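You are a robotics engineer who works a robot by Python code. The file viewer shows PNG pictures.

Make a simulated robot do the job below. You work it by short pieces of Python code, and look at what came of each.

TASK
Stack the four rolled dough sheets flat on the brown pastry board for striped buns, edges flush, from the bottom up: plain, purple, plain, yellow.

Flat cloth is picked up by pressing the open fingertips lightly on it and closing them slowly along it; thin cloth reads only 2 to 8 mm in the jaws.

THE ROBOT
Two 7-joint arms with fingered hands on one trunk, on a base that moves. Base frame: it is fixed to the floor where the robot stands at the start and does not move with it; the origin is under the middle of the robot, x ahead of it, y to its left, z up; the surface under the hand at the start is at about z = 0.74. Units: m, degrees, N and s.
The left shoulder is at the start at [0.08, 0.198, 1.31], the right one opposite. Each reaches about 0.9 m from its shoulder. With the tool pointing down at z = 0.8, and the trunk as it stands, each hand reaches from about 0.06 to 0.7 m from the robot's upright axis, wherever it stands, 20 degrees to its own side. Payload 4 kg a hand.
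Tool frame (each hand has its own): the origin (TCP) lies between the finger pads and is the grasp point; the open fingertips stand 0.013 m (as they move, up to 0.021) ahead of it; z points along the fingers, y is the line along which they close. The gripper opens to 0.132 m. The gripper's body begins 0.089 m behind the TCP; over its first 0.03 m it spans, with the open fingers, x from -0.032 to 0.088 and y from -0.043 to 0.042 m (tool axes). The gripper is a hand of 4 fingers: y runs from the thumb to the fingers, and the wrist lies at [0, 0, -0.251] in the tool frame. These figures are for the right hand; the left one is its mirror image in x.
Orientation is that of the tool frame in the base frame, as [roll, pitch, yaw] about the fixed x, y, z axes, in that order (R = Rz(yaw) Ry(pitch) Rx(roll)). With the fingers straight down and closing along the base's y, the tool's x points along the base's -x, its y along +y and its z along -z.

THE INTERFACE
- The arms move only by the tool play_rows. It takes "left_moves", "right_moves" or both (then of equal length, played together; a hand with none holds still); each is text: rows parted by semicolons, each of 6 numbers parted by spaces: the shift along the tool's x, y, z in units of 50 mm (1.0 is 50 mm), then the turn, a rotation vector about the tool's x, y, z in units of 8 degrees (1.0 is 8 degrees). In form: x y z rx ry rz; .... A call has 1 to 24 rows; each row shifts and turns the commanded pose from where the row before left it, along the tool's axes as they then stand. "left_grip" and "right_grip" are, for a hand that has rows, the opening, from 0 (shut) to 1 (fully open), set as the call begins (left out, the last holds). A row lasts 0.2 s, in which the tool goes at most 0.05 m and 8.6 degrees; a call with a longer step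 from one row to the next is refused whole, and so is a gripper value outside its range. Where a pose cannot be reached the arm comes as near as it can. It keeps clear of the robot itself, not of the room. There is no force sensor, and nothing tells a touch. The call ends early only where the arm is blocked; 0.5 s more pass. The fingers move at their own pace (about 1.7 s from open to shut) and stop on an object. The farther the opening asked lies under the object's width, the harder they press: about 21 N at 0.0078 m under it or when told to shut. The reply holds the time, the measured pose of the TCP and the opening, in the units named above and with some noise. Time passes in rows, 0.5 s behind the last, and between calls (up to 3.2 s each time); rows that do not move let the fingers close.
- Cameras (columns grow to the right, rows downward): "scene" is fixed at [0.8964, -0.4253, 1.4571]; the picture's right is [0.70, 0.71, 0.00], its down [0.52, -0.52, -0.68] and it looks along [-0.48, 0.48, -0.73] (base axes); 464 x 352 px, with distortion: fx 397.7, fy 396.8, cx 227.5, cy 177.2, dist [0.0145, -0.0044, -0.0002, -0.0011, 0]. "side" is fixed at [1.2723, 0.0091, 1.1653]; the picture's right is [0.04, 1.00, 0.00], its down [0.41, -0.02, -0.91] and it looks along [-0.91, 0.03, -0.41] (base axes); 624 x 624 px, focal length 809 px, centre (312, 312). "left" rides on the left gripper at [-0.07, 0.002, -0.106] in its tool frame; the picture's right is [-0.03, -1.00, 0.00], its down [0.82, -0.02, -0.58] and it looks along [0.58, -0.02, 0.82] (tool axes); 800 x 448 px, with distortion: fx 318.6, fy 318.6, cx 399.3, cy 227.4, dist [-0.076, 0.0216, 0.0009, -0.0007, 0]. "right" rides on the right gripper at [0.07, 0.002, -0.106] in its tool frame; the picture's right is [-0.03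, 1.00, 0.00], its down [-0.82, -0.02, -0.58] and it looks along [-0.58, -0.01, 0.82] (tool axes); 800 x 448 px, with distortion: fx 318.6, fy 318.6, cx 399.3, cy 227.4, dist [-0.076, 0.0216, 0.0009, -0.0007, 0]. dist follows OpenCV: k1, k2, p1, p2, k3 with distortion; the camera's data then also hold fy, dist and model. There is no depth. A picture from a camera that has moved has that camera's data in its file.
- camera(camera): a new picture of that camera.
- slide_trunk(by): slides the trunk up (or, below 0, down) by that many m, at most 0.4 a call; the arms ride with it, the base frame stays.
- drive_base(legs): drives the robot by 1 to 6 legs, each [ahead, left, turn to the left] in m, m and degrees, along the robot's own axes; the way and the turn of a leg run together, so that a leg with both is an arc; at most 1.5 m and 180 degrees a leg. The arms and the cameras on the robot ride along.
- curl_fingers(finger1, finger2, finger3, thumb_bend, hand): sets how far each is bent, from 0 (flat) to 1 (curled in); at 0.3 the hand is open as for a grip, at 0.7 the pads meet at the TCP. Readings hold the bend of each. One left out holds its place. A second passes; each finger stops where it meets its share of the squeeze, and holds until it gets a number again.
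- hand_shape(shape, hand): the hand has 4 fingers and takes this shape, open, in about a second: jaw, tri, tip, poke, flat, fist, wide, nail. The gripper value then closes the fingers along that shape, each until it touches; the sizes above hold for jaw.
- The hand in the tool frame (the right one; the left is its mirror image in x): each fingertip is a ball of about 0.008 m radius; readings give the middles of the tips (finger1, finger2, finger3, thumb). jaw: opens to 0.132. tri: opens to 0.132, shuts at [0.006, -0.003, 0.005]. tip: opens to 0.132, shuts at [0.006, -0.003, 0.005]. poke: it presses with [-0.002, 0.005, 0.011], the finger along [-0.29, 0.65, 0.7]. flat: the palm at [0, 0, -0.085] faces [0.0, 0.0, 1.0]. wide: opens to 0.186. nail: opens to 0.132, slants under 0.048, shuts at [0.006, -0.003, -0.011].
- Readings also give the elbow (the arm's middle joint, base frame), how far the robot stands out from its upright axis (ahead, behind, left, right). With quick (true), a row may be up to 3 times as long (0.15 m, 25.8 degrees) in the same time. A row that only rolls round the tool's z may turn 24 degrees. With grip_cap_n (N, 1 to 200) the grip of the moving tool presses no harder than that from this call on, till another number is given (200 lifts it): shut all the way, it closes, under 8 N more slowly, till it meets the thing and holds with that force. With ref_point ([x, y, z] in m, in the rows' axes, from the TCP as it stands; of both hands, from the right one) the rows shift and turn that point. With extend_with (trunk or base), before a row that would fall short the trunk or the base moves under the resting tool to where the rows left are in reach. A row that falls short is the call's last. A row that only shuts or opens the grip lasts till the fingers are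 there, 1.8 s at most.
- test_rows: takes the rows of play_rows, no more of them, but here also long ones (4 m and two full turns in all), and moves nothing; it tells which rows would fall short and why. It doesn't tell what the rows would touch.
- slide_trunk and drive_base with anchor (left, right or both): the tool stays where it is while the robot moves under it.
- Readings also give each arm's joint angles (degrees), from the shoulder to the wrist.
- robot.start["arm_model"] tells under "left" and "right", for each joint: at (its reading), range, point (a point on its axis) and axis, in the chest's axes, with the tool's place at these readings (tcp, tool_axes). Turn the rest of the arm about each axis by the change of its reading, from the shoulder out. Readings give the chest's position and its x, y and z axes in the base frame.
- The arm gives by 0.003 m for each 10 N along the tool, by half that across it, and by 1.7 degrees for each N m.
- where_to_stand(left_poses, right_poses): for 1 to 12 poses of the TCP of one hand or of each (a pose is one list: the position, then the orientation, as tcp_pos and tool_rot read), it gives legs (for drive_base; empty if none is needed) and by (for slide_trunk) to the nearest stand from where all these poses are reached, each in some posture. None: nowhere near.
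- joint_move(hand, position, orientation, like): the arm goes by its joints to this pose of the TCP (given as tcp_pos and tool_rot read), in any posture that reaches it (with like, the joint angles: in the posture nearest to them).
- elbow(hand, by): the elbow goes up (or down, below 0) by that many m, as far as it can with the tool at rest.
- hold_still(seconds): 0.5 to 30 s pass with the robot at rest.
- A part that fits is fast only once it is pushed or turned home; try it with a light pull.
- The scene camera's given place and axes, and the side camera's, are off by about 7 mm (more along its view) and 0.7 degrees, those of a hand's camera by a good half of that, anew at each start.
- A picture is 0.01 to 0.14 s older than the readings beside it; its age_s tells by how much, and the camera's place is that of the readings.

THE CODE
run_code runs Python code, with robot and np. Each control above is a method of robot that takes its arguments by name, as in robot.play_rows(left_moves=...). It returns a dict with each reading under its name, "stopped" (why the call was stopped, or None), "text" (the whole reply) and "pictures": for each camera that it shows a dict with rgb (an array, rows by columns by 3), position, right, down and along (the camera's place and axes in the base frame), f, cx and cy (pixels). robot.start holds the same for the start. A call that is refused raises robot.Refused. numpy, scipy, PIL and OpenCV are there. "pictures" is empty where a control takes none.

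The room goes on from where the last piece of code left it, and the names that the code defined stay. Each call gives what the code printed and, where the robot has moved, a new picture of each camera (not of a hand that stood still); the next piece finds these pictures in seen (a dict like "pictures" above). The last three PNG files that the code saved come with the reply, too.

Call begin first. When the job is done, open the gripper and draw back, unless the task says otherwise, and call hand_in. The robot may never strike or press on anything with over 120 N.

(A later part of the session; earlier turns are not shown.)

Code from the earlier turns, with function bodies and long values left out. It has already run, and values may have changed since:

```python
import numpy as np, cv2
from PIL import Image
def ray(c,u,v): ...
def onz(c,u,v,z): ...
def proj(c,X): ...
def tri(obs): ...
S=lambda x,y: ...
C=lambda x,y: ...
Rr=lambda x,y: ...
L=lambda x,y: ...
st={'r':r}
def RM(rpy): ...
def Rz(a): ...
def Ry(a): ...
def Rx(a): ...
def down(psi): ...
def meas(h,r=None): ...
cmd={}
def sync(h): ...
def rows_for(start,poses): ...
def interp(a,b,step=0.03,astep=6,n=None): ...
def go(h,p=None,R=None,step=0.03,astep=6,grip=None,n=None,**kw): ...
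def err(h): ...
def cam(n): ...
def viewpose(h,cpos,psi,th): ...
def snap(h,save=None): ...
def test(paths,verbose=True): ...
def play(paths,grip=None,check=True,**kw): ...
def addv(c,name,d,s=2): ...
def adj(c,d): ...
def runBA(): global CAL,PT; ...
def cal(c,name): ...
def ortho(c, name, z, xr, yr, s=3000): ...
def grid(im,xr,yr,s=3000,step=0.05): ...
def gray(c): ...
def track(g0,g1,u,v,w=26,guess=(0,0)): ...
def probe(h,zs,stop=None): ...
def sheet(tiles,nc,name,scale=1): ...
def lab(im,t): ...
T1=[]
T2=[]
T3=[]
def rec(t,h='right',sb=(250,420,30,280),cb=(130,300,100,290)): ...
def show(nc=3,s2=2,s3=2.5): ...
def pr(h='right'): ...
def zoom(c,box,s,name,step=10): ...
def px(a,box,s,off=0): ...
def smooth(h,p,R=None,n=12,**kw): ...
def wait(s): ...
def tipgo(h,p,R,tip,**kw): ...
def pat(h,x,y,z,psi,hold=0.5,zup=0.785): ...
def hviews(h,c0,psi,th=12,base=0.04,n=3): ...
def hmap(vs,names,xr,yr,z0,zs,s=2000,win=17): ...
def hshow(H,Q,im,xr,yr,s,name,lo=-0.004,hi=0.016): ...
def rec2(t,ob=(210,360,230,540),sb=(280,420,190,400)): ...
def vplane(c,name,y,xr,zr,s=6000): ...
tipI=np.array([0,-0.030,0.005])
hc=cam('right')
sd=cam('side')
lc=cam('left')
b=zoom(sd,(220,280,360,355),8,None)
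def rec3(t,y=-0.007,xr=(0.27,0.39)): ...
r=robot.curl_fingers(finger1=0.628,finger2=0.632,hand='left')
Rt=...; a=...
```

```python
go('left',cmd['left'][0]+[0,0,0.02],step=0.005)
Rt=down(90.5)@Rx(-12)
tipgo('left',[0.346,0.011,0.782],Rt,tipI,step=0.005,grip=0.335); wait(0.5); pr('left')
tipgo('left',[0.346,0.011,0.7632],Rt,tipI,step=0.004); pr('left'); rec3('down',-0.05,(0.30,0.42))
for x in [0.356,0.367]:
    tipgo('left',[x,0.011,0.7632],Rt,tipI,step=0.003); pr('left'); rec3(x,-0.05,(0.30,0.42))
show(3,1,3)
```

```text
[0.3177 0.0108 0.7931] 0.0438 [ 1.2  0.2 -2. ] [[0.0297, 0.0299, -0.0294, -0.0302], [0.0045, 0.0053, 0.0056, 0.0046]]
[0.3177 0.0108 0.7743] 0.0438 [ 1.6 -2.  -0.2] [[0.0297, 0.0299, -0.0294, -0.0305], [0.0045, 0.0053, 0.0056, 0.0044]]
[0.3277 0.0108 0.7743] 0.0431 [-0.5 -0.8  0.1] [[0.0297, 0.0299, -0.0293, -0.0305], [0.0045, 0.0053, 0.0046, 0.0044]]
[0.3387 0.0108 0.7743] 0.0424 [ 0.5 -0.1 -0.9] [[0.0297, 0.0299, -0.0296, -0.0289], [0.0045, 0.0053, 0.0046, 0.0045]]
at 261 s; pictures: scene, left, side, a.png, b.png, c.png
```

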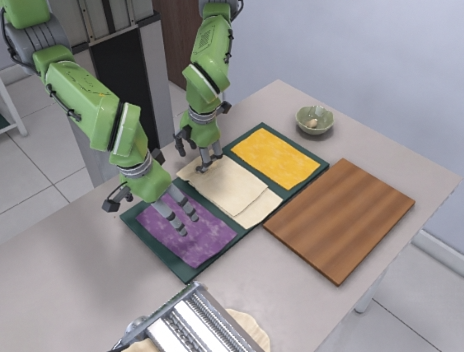

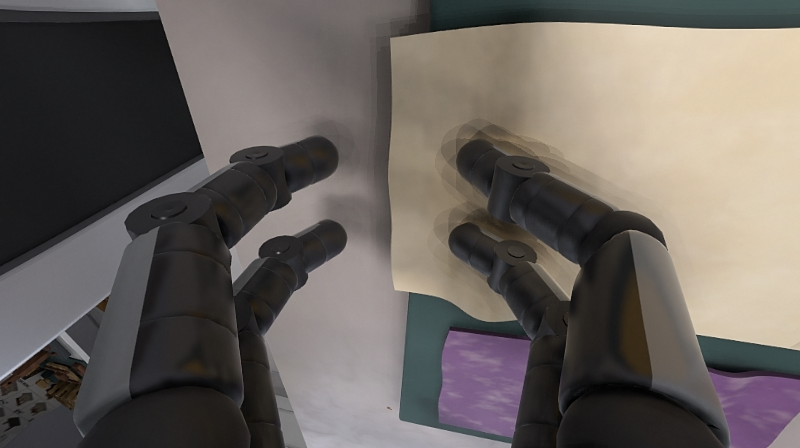

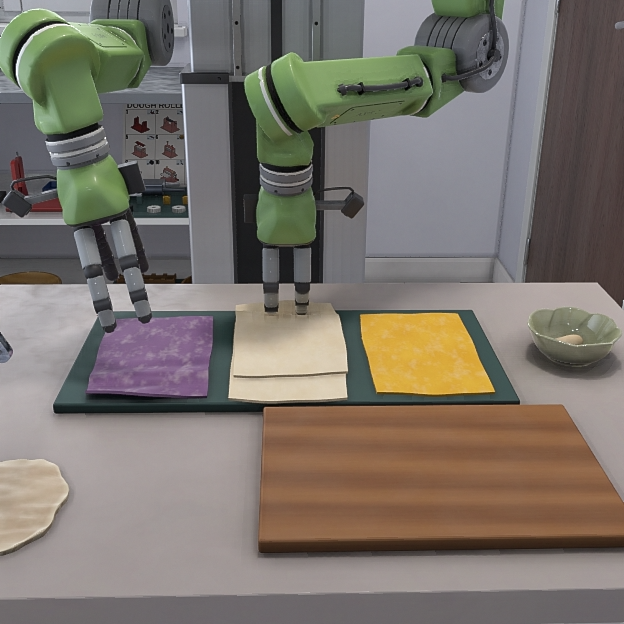

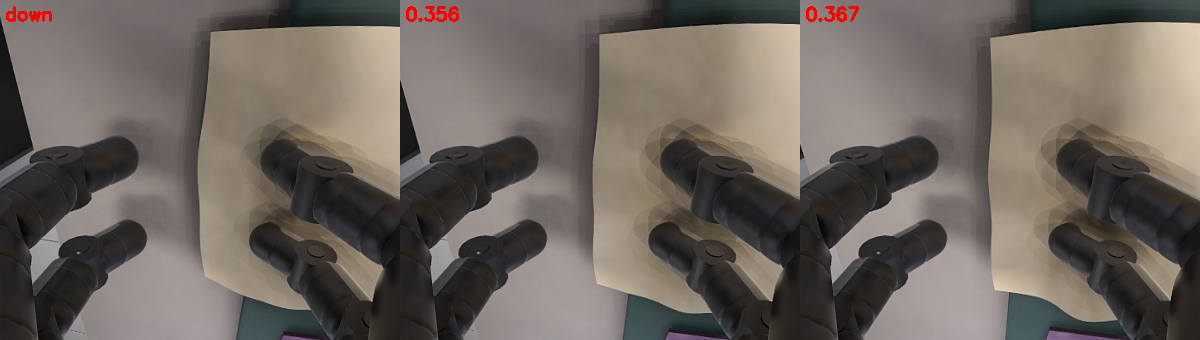

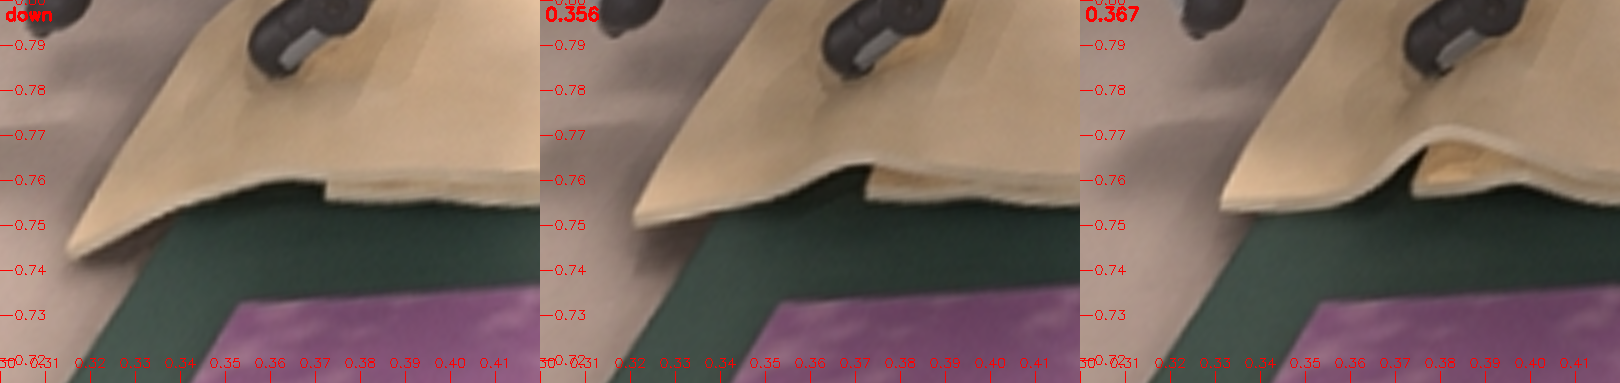

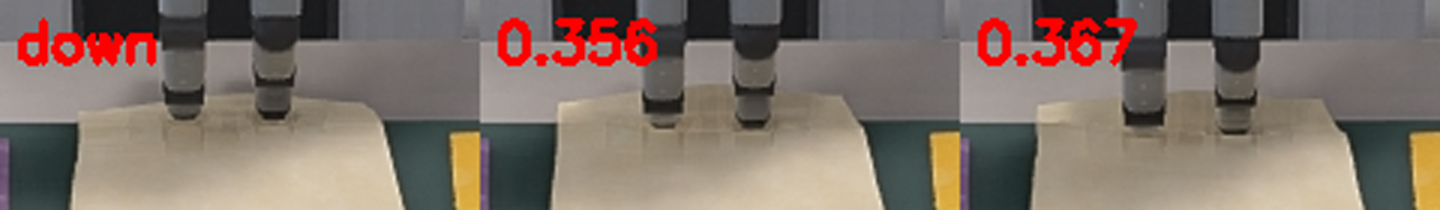

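```python
Rt=down(90.5)@Rx(9.5); tipgo('left',[0.366,0.011,0.7632],Rt,tipI,n=8); pr('left'); rec3('tilt')
sd=cam('side'); zoom(sd,(220,280,360,340),8,'d.png')
r=robot.curl_fingers(finger1=0.635,finger2=0.635,hand='left'); st['r']=r; pr('left'); print(r['left_bend']); rec3('curl')
show(2,1.4,4)
for v in [298,300,302]:
    o,d=ray(cal(sd,'side'),288,v); print(v,o+d*(0.331-o[0])/d[0])
```

```text
[0.3356 0.0107 0.7632] 0.0314 [ 0.4 -0.2  1. ] [[0.0197, 0.0204, -0.018, -0.0239], [0.0044, 0.004, 0.0038, 0.0049]]
[0.3356 0.0107 0.7632] 0.0283 [ 0.5 -0.4  1.1] [[0.019, 0.02, -0.018, -0.0239], [0.0056, 0.0044, 0.0038, 0.0049]]
[0.63, 0.63, 0.65, 0.6]
298 [0.331      0.01395877 0.76610223]
300 [0.331      0.01394763 0.76333786]
302 [0.331      0.01393646 0.76056744]
at 264 s; pictures: scene, left, side, a.png, b.png, c.png
```

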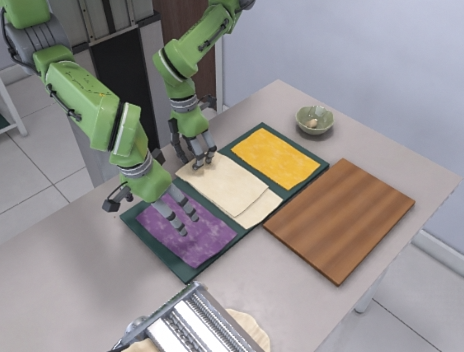

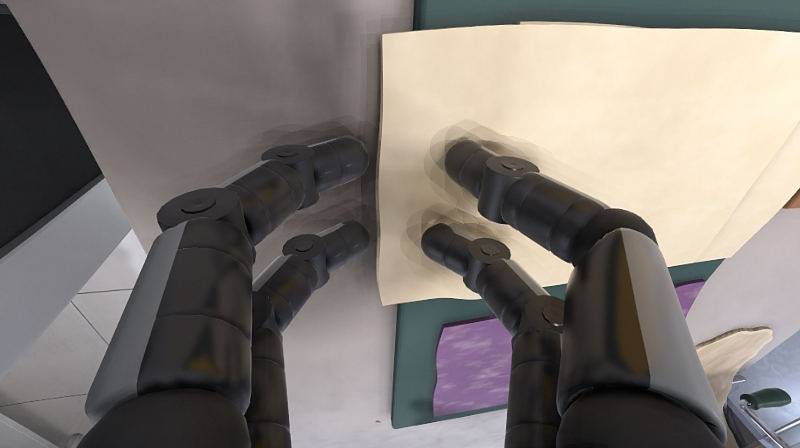

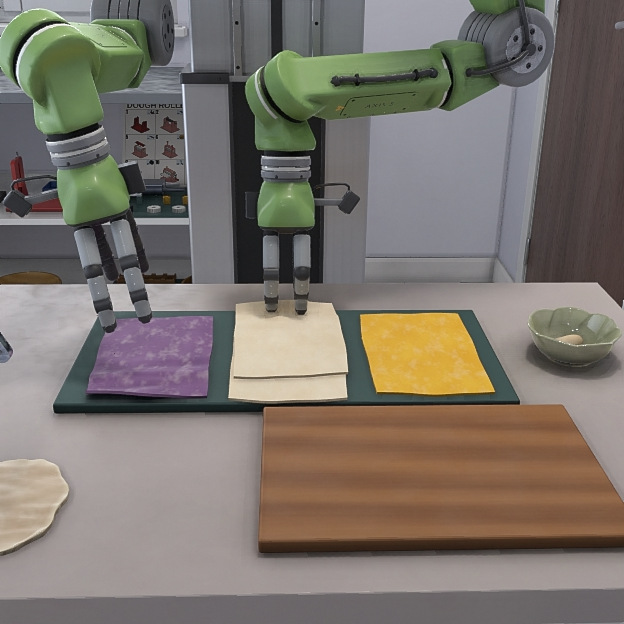

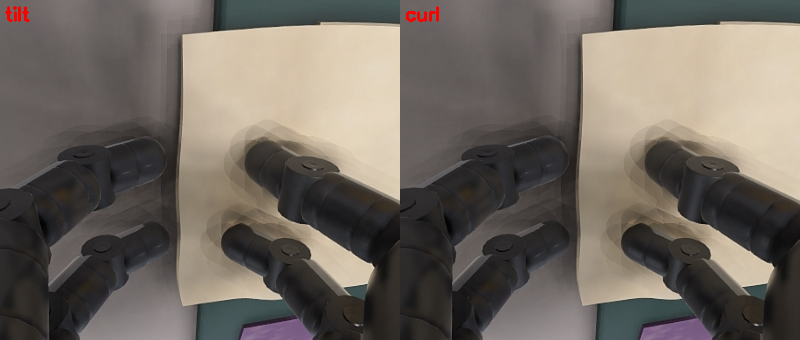

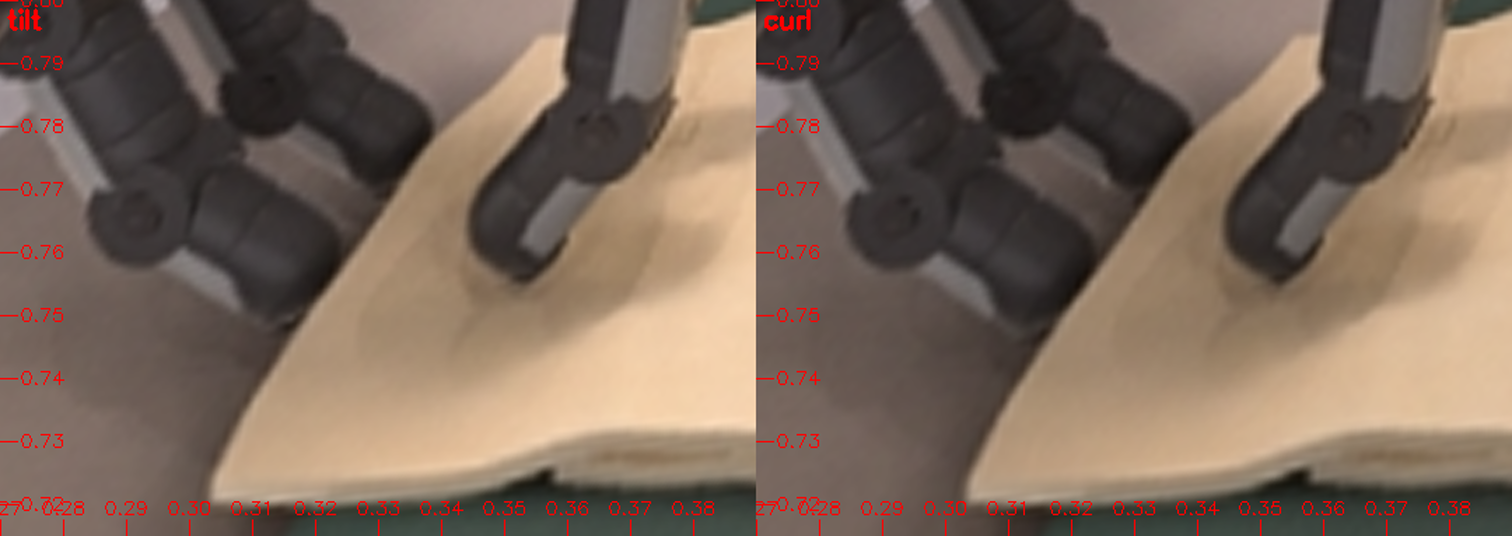

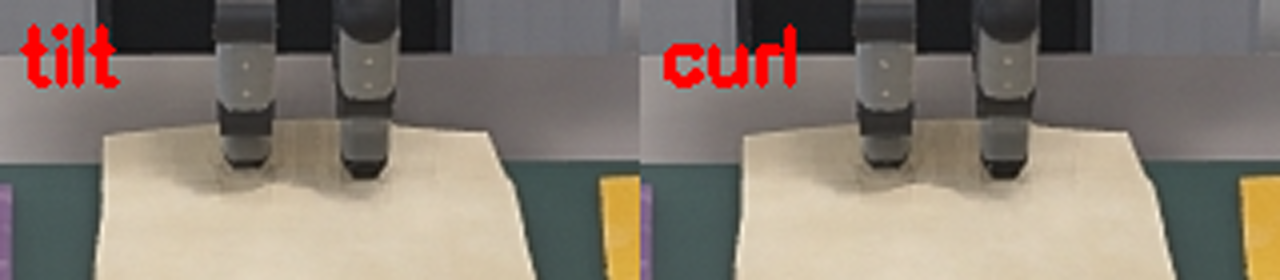

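```python
tipI2=np.array([0,-0.021,0.005]); p,R=cmd['left']; piv=p+R@tipI2; print(piv)
Rt=down(90.5)@Rx(13); tipgo('left',piv,Rt,tipI2,n=3); pr('left'); rec3('tilt')
r=robot.curl_fingers(finger1=0.665,finger2=0.665,hand='left'); st['r']=r; pr('left'); print(r['left_bend']); rec3('.665')
r=robot.curl_fingers(finger1=0.695,finger2=0.695,hand='left'); st['r']=r; pr('left'); print(r['left_bend']); rec3('.695')
show(3,1,3)
```

```text
[0.35712377 0.01092254 0.76171457]
[0.3355 0.0107 0.7619] 0.0283 [ 0.2 -0.5  0.7] [[0.019, 0.02, -0.018, -0.0239], [0.0056, 0.0044, 0.0038, 0.0049]]
[0.3355 0.0107 0.7619] 0.0233 [ 0.3 -0.5  0.7] [[0.0142, 0.0154, -0.018, -0.0239], [0.005, 0.0055, 0.0038, 0.0049]]
[0.66, 0.66, 0.64, 0.6]
[0.3355 0.0107 0.7619] 0.0187 [ 0.3 -0.5  0.7] [[0.0105, 0.0095, -0.018, -0.0239], [0.0054, 0.0045, 0.0038, 0.0049]]
[0.69, 0.69, 0.64, 0.6]
at 267 s; pictures: scene, left, side, a.png, b.png, c.png
```

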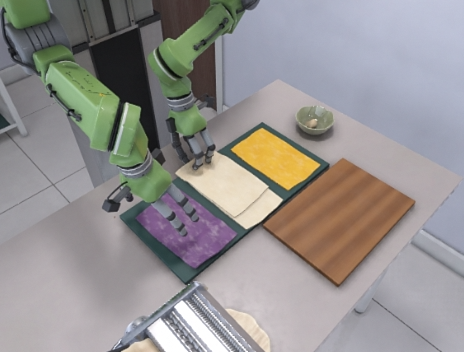

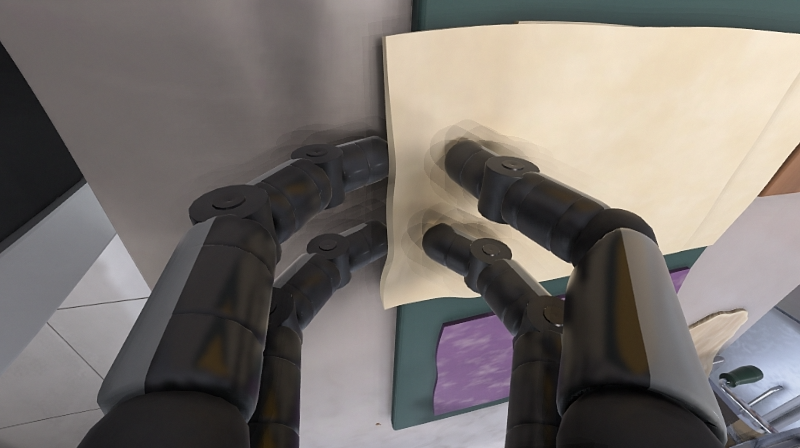

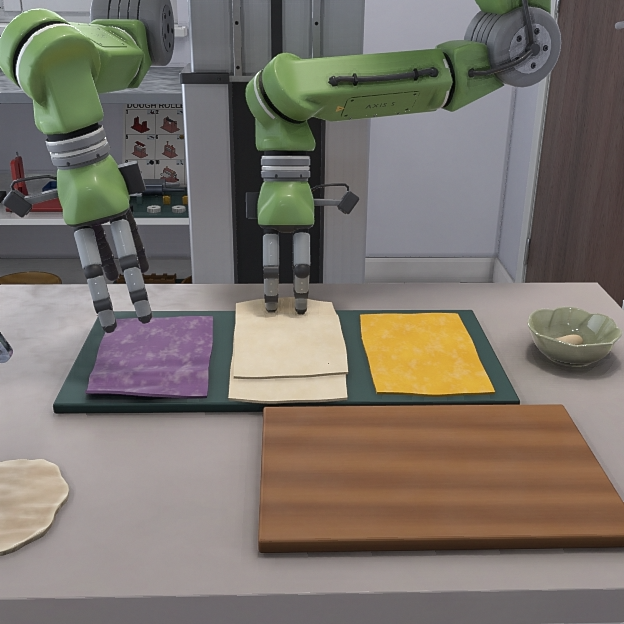

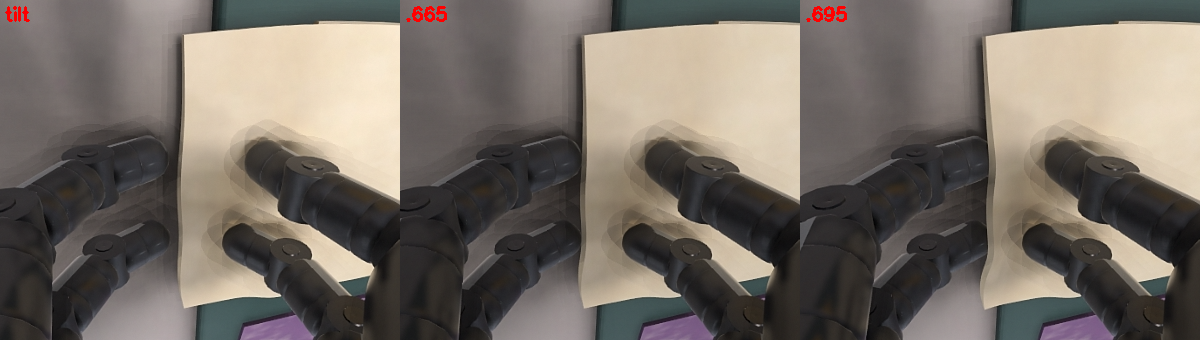

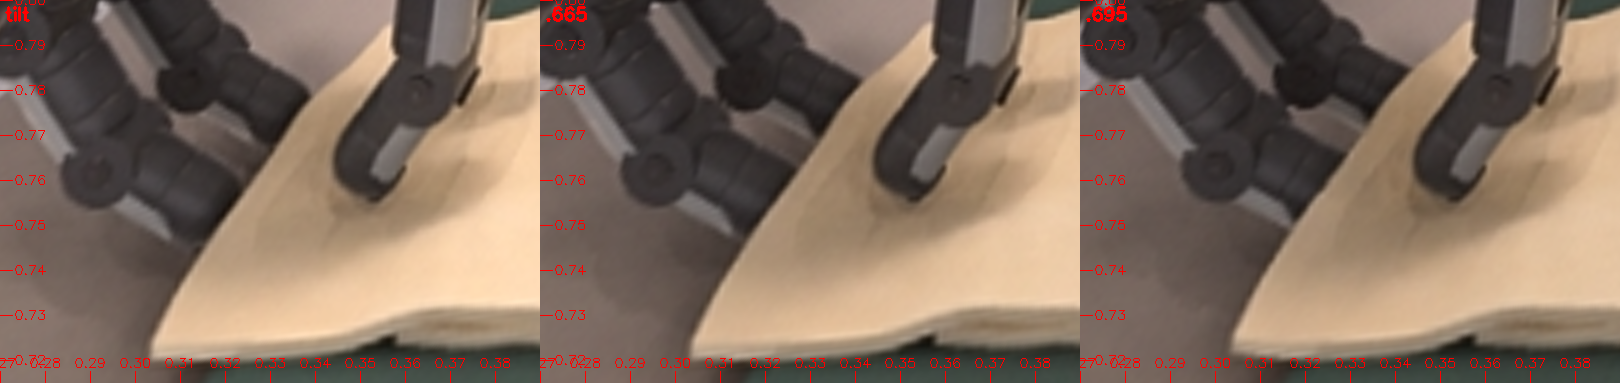

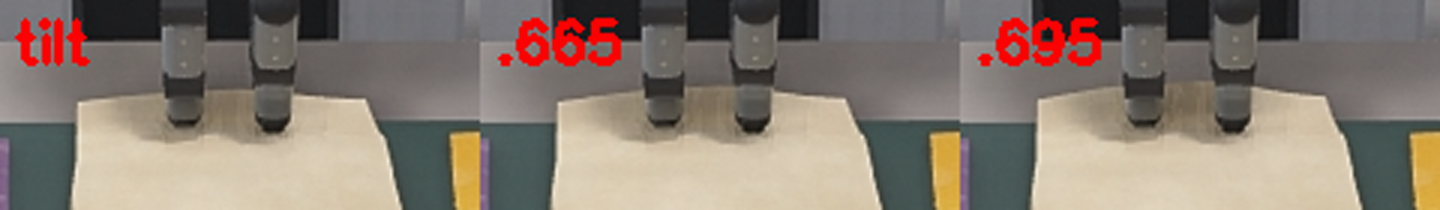

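```python
Rt=down(90.5)@Rx(5); tipgo('left',piv+[0,0,0.0008],Rt,tipI2,n=4,grip_cap_n=6); pr('left'); rec3('tilt')
r=robot.curl_fingers(finger3=0.665,thumb_bend=0.655,hand='left'); st['r']=r; pr('left'); print(r['left_bend']); rec3('.665')
show(2,1.4,4)
```

```text
[0.3358 0.0107 0.7657] 0.0188 [ 1.1  0.4 -1. ] [[0.0105, 0.0095, -0.0187, -0.0239], [0.0054, 0.0045, 0.0041, 0.0049]]
[0.3358 0.0107 0.7657] 0.0161 [ 1.3 -0.1  1.3] [[0.0105, 0.0095, -0.0144, -0.0208], [0.0054, 0.0045, 0.0033, 0.0067]]
[0.69, 0.69, 0.66, 0.63]
at 269 s; pictures: scene, left, side, a.png, b.png, c.png
```

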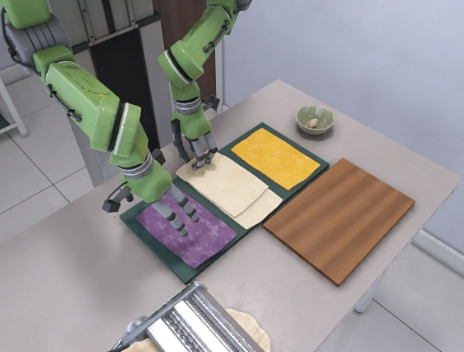

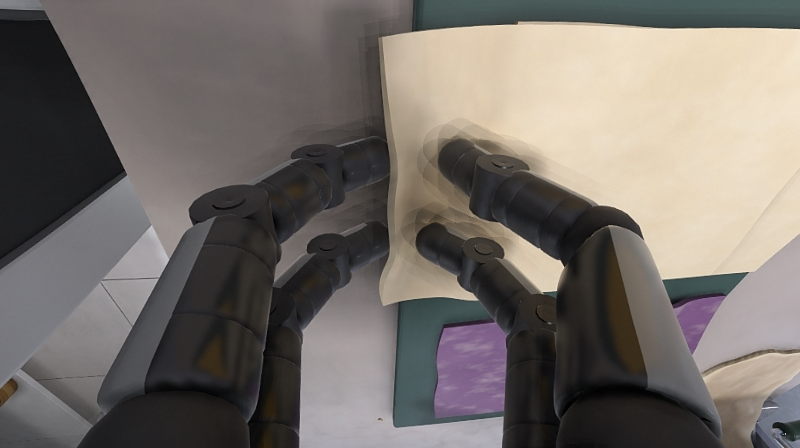

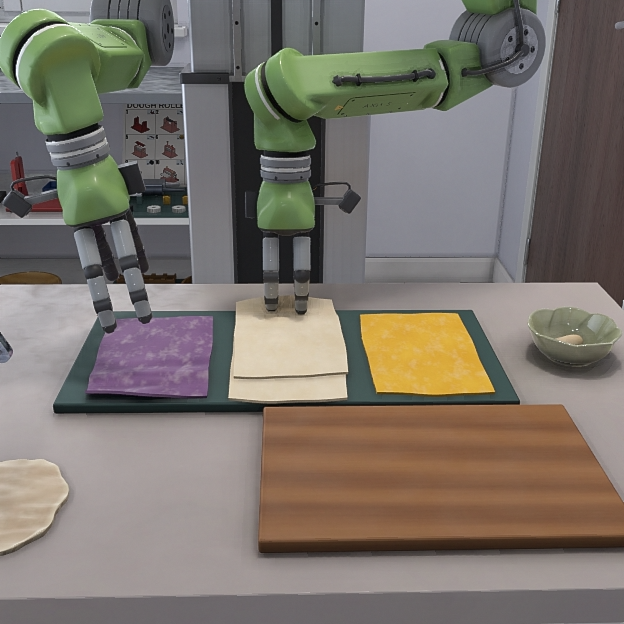

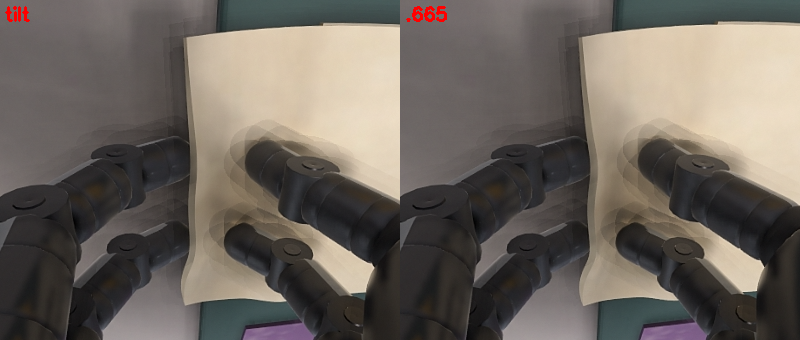

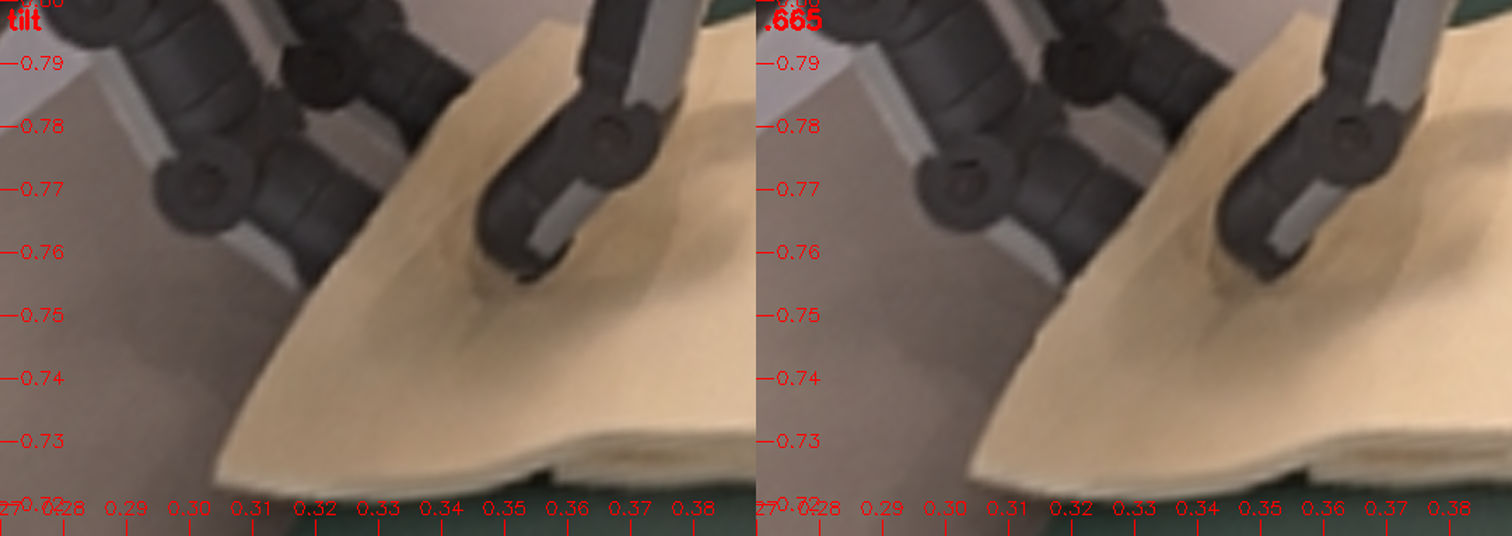

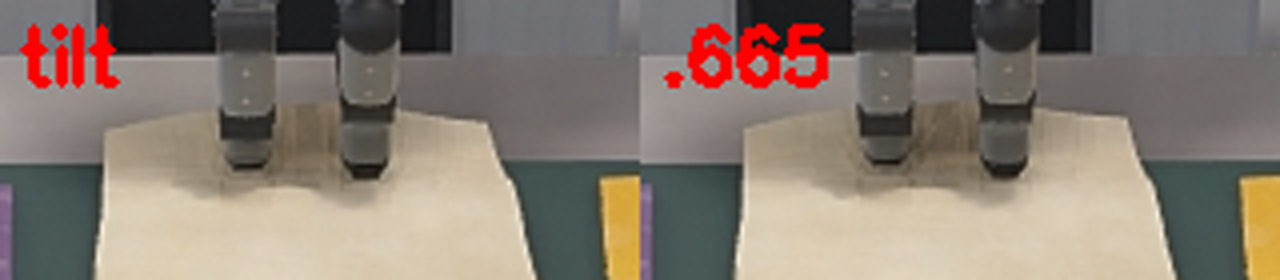

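```python
r=go('left',cmd['left'][0]+[0,0,0.0008],n=7,grip=0,grip_cap_n=7); pr('left'); rec3('shut')
go('left',cmd['left'][0]+[0.001,0,0.015],step=0.003); pr('left'); rec3('up')
show(2,1.4,4)
```

```text
[0.3358 0.0107 0.7665] 0.0036 [ 1.6 -0.6  0.3] [[0.0011, 0.0031, -0.0135, -0.0165], [0.0055, 0.0064, 0.0055, 0.0058]]
[0.3368 0.0107 0.7815] 0.0029 [1.5 0.4 0. ] [[0.0011, 0.0031, -0.0143, -0.0165], [0.0055, 0.0064, 0.006, 0.0058]]
at 272 s; pictures: scene, left, side, a.png, b.png, c.png
```

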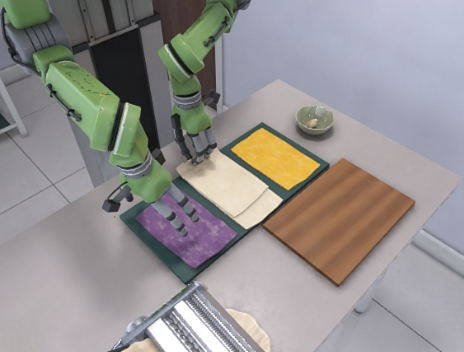

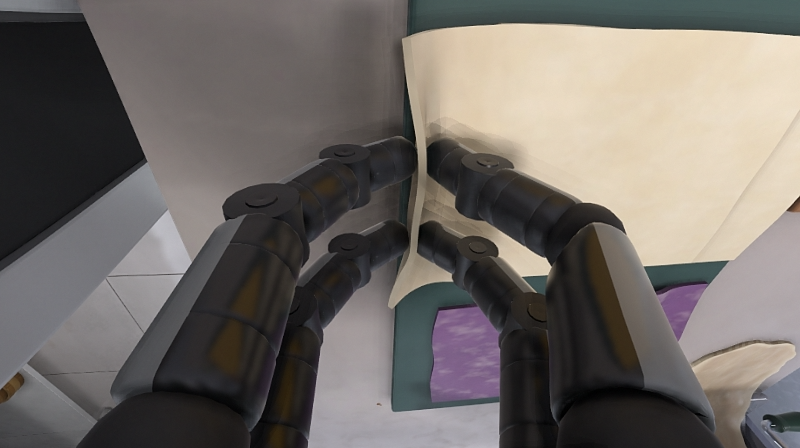

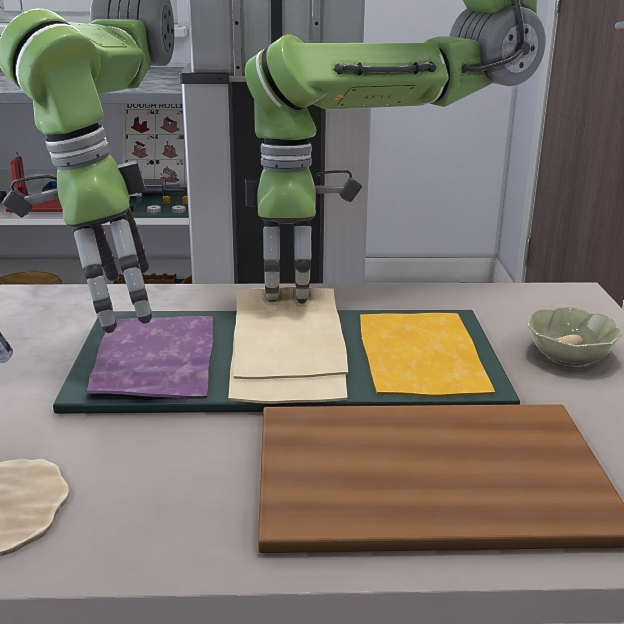

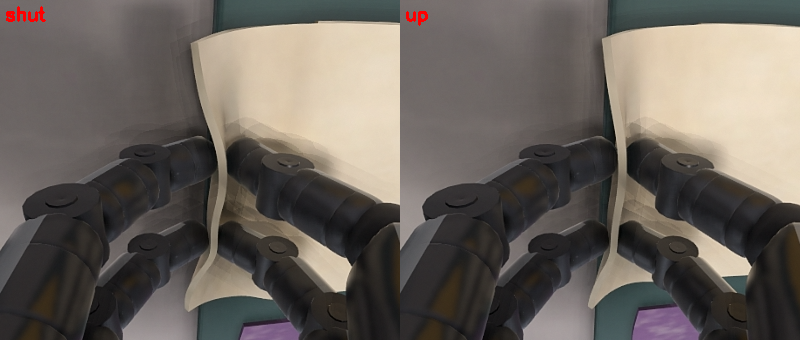

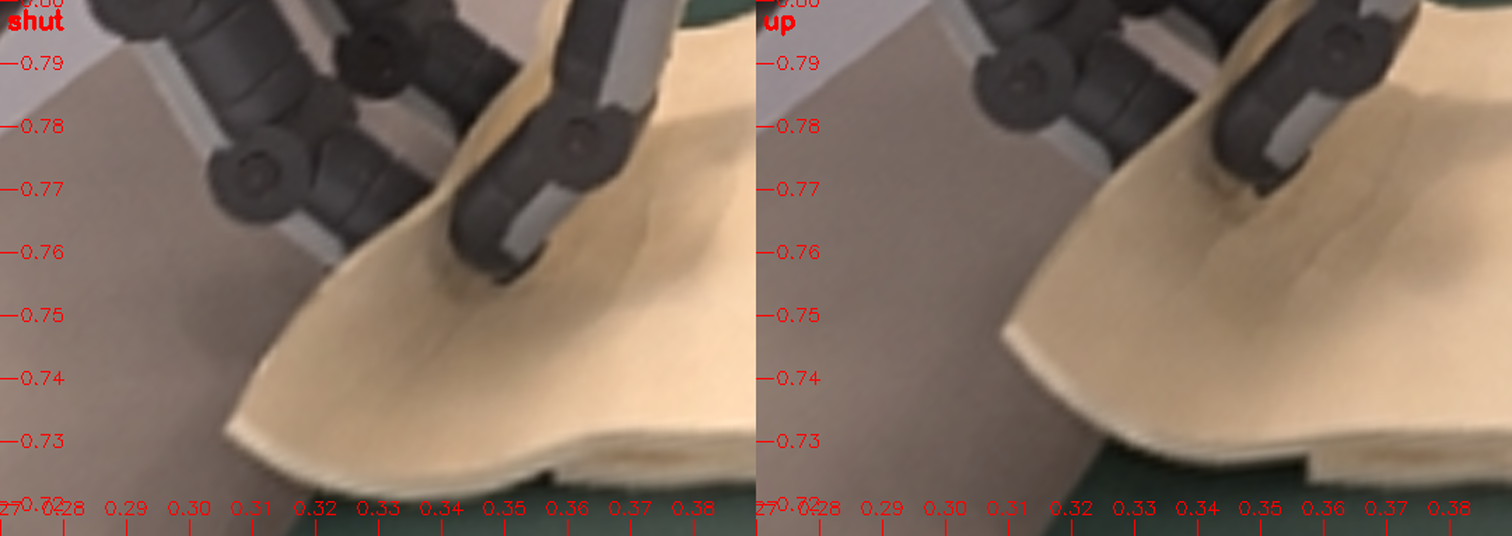

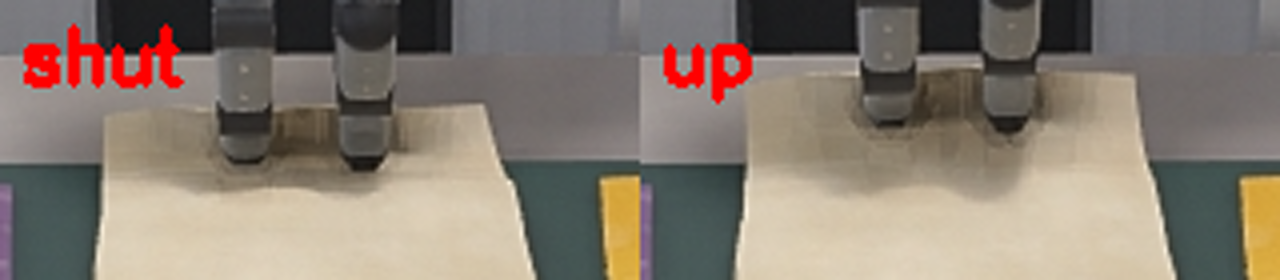

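```python
def rec4(t,sb=(100,420,180,420),cb=(60,260,150,330)):
    T1.append(lab(cam('left')['rgb'][0:340,200:600],t)); T2.append(lab(cam('side')['rgb'][sb[0]:sb[1],sb[2]:sb[3]],t)); T3.append(lab(cam('scene')['rgb'][cb[0]:cb[1],cb[2]:cb[3]],t))
go('left',[0.375,0.011,0.815],down(90.5),step=0.006); pr('left'); rec4(1)
go('left',[0.43,0.011,0.87],step=0.008); pr('left'); rec4(2)
go('left',[0.485,0.011,0.925],step=0.008); pr('left'); rec4(3)
show(3,2,2.5)
```

```text
[0.375 0.011 0.815] 0.003 [ 1.   2.1 -0.2] [[0.0011, 0.0031, -0.0144, -0.0165], [0.0055, 0.0064, 0.0046, 0.0058]]
[0.43  0.011 0.87 ] 0.003 [ 0.6  2.  -1.7] [[0.0011, 0.0031, -0.0144, -0.0165], [0.0055, 0.0064, 0.0046, 0.0058]]
[0.485 0.011 0.925] 0.003 [ 0.5  0.3 -0.5] [[0.0011, 0.0031, -0.0144, -0.0165], [0.0055, 0.0064, 0.0046, 0.0058]]
at 280 s; pictures: scene, left, side, a.png, b.png, c.png
```

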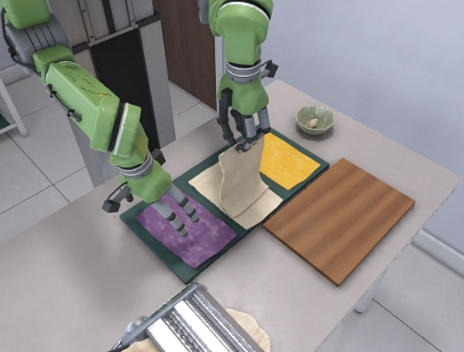

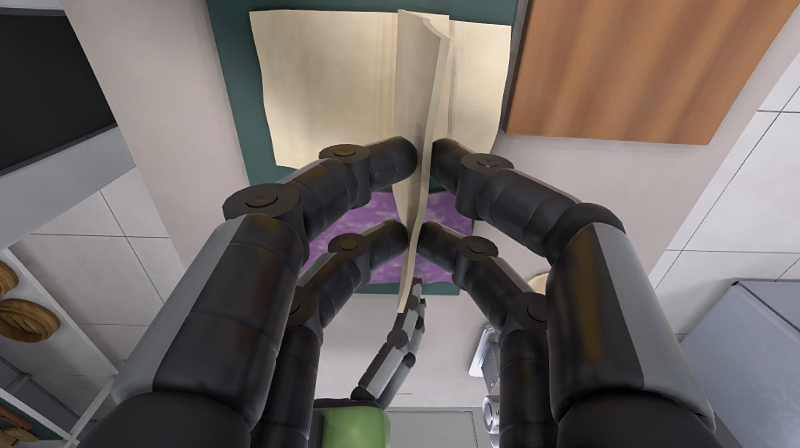

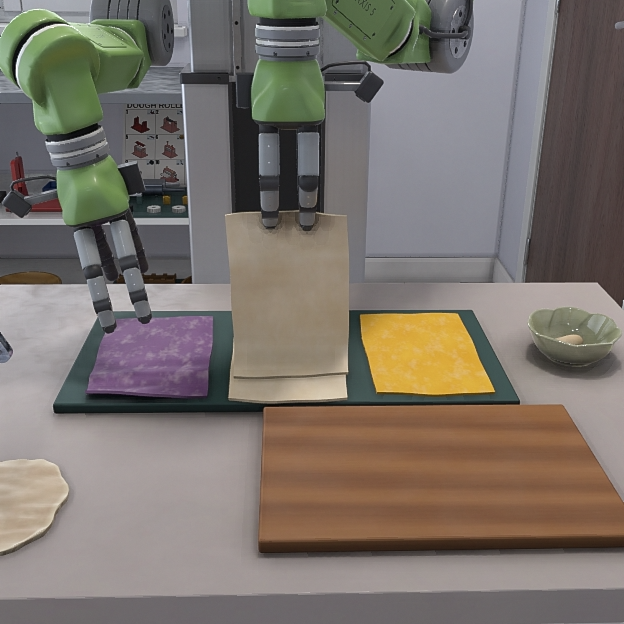

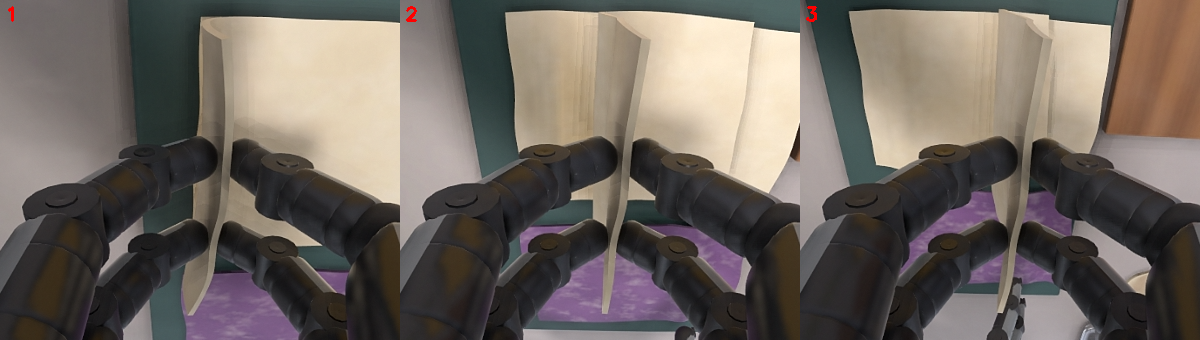

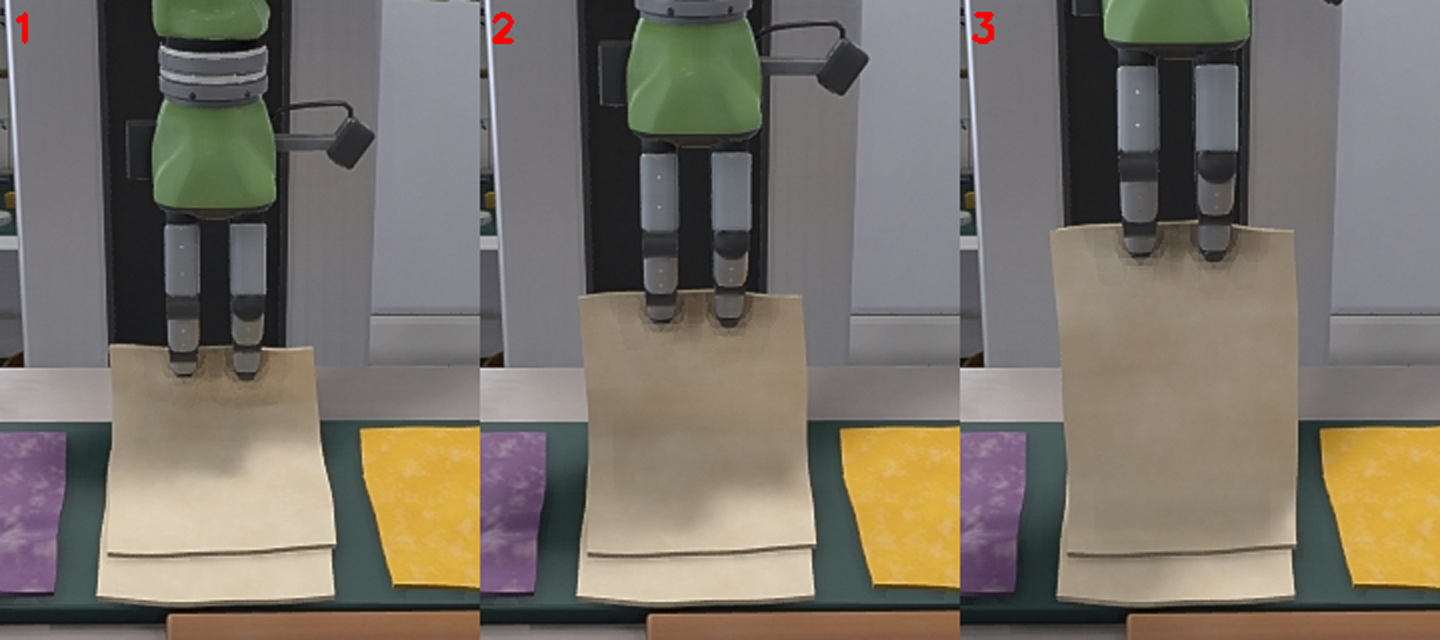

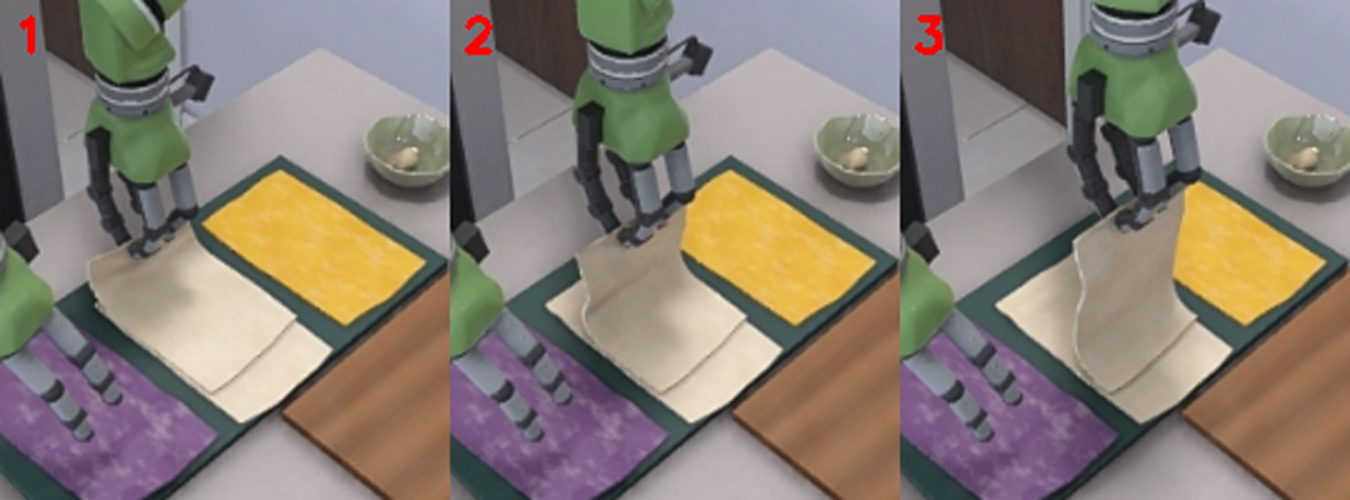

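```python
go('left',[0.515,0.011,0.948],step=0.005); smooth('left',[0.518,0.011,0.975],n=8); pr('left')
smooth('left',[0.682,0.039,0.975],down(0),n=24); wait(5); pr('left'); print(err('left'))
sd=cam('side');sc=cam('scene')
a=zoom(sd,(250,170,400,530),2.5,None,20); b=zoom(sc,(250,100,370,280),5,None)
Image.fromarray(np.hstack([a,b])).save('a.png')
```

```text
[0.518 0.011 0.975] 0.0027 [ 2.   0.8 -0.4] [[0.0011, 0.0031, -0.0144, -0.0165], [0.0055, 0.0064, 0.0046, 0.0058]]
[0.682 0.039 0.975] 0.0024 [ 0.8  1.2 -0.7] [[0.0011, 0.0016, -0.0129, -0.0158], [0.0055, 0.006, 0.0061, 0.0065]]
(array([ 0.8,  1.2, -0.7]), array([ 0.2,  0.1, -0.2]))
at 296 s; pictures: scene, left, side, a.png
```

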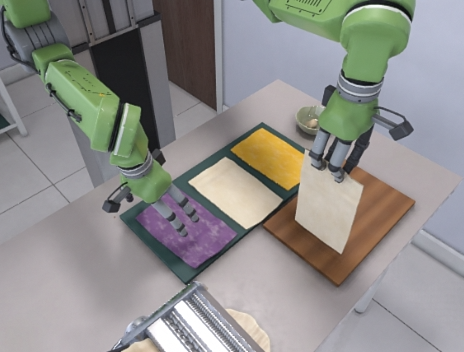

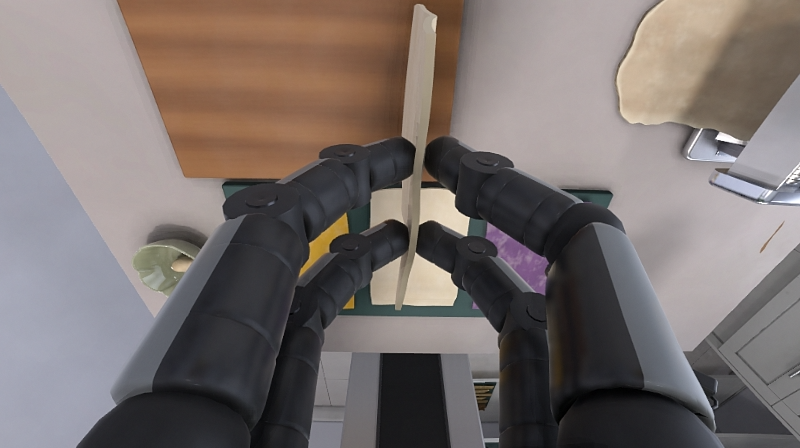

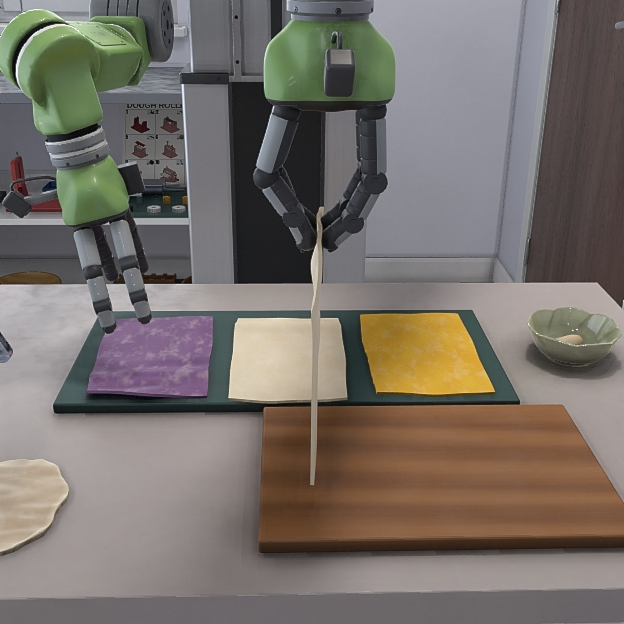

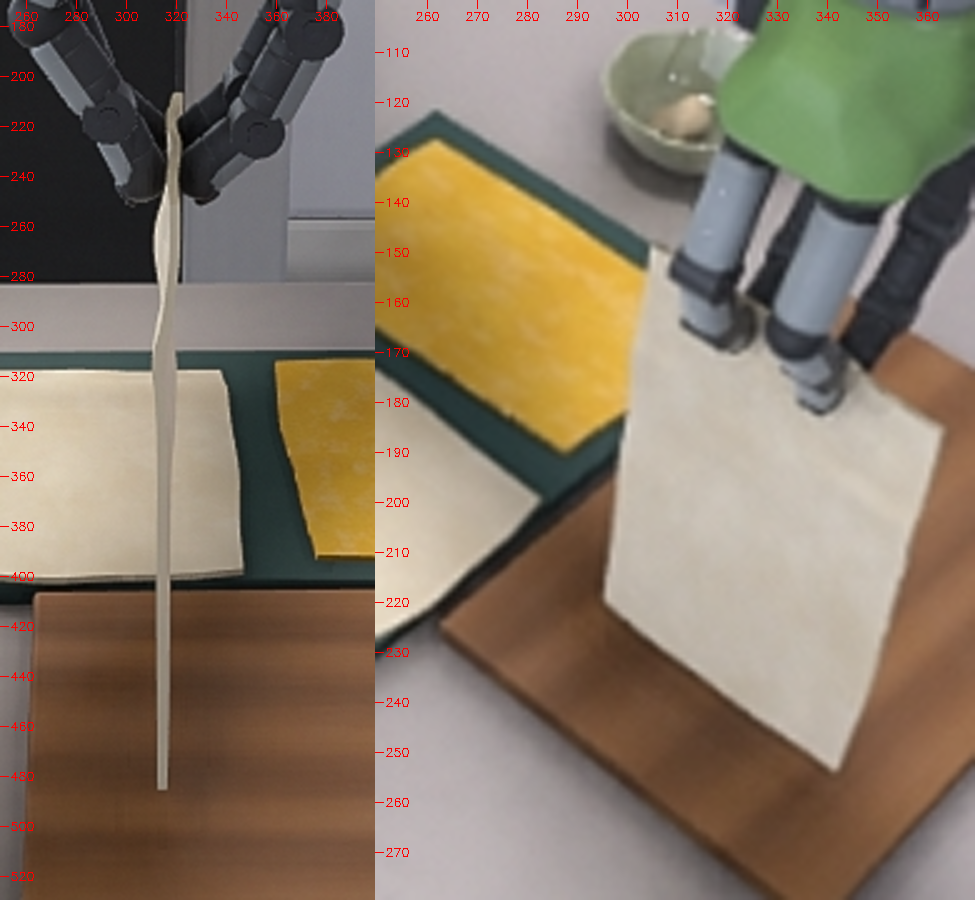

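```python
def ony(c,u,v,y):
    o,d=ray(c,u,v); return o+d*(y-o[1])/d[1]
def onx(c,u,v,x):
    o,d=ray(c,u,v); return o+d*(x-o[0])/d[0]
cs=cal(sd,'side'); cc=cal(sc,'scene')
print(tri([(cs,314.3,485.3),(cc,342,253.7)]))
for uv in [(295.3,219.5),(342,253.7),(304.5,148.5),(363,185)]: print(ony(cc,*uv,0.033))
p,R=viewpose('right',[0.66,-0.12,0.93],90,-5); print(p)
print(test({'right':interp(cmd['right'],([0.50,-0.14,0.90],down(90)))+interp((np.array([0.50,-0.14,0.90]),down(90)),(p,R))})[0])
```

```text
(array([0.75320763, 0.03009826, 0.78502759]), [0.6, 0.6])
[0.63390787 0.033      0.77927809]
[0.75237425 0.033      0.77967686]
[0.62335667 0.033      0.97942622]
[0.743728   0.033      0.97830233]
[ 0.662      -0.04102786  0.83050426]
True
at 296 s; pictures: scene, side
```

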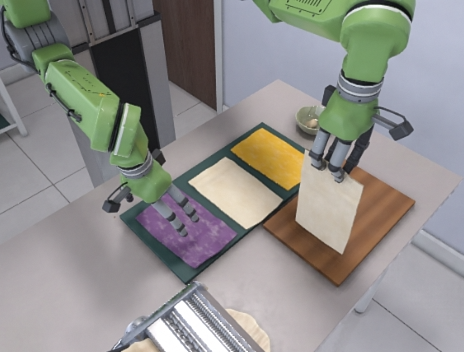

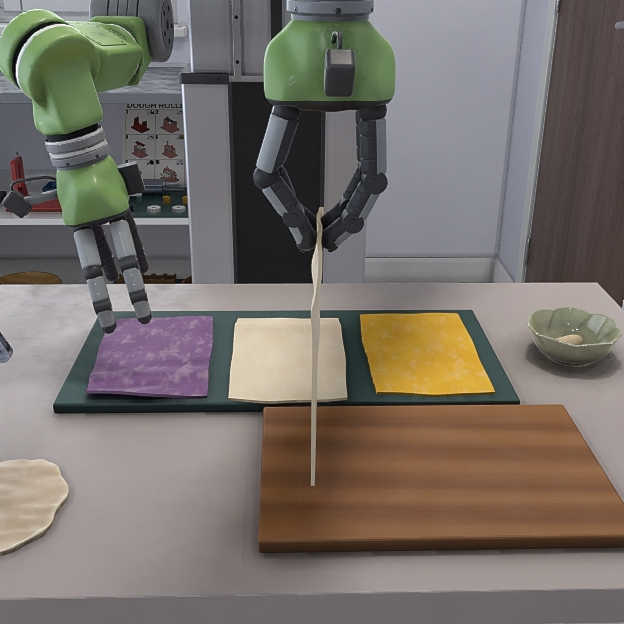

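```python
sb=(200,560,250,600); cb=(110,290,250,420)
psi=-2.5; u=Rz(psi)@np.array([0,1.,0]); b0=np.array([0.672,0.041,0.757])
smooth('left',b0+[0,0,0.205],down(psi),n=8); wait(2); rec4('hang',sb,cb)
for d,h_ in [(0,0.189),(0.015,0.183),(0.03,0.174),(0.08,0.128),(0.14,0.068)]:
    go('left',b0+u*d+[0,0,h_],step=0.006); pr('left'); rec4(d,sb,cb)
show(3,1.5,3)
```

```text
[0.672 0.041 0.946] 0.0024 [ 0.4 -0.1  0.7] [[0.0011, 0.0016, -0.0129, -0.0158], [0.0055, 0.006, 0.0061, 0.0065]]
[0.6727 0.056  0.94  ] 0.0024 [0.6 1.8 0.5] [[0.0011, 0.0016, -0.0129, -0.0158], [0.0055, 0.006, 0.0061, 0.0065]]
[0.6733 0.071  0.931 ] 0.0024 [ 1.8  0.8 -0.5] [[0.0011, 0.0016, -0.0129, -0.0158], [0.0055, 0.006, 0.0061, 0.0065]]
[0.6755 0.1209 0.885 ] 0.0024 [0.4 1.5 0.8] [[0.0011, 0.0016, -0.0129, -0.0158], [0.0055, 0.006, 0.0061, 0.0065]]
[0.6781 0.1809 0.825 ] 0.0024 [1.5 2.2 0.8] [[0.0011, 0.0016, -0.0129, -0.0158], [0.0055, 0.006, 0.0061, 0.0065]]
at 312 s; pictures: scene, left, side, a.png, b.png, c.png
```

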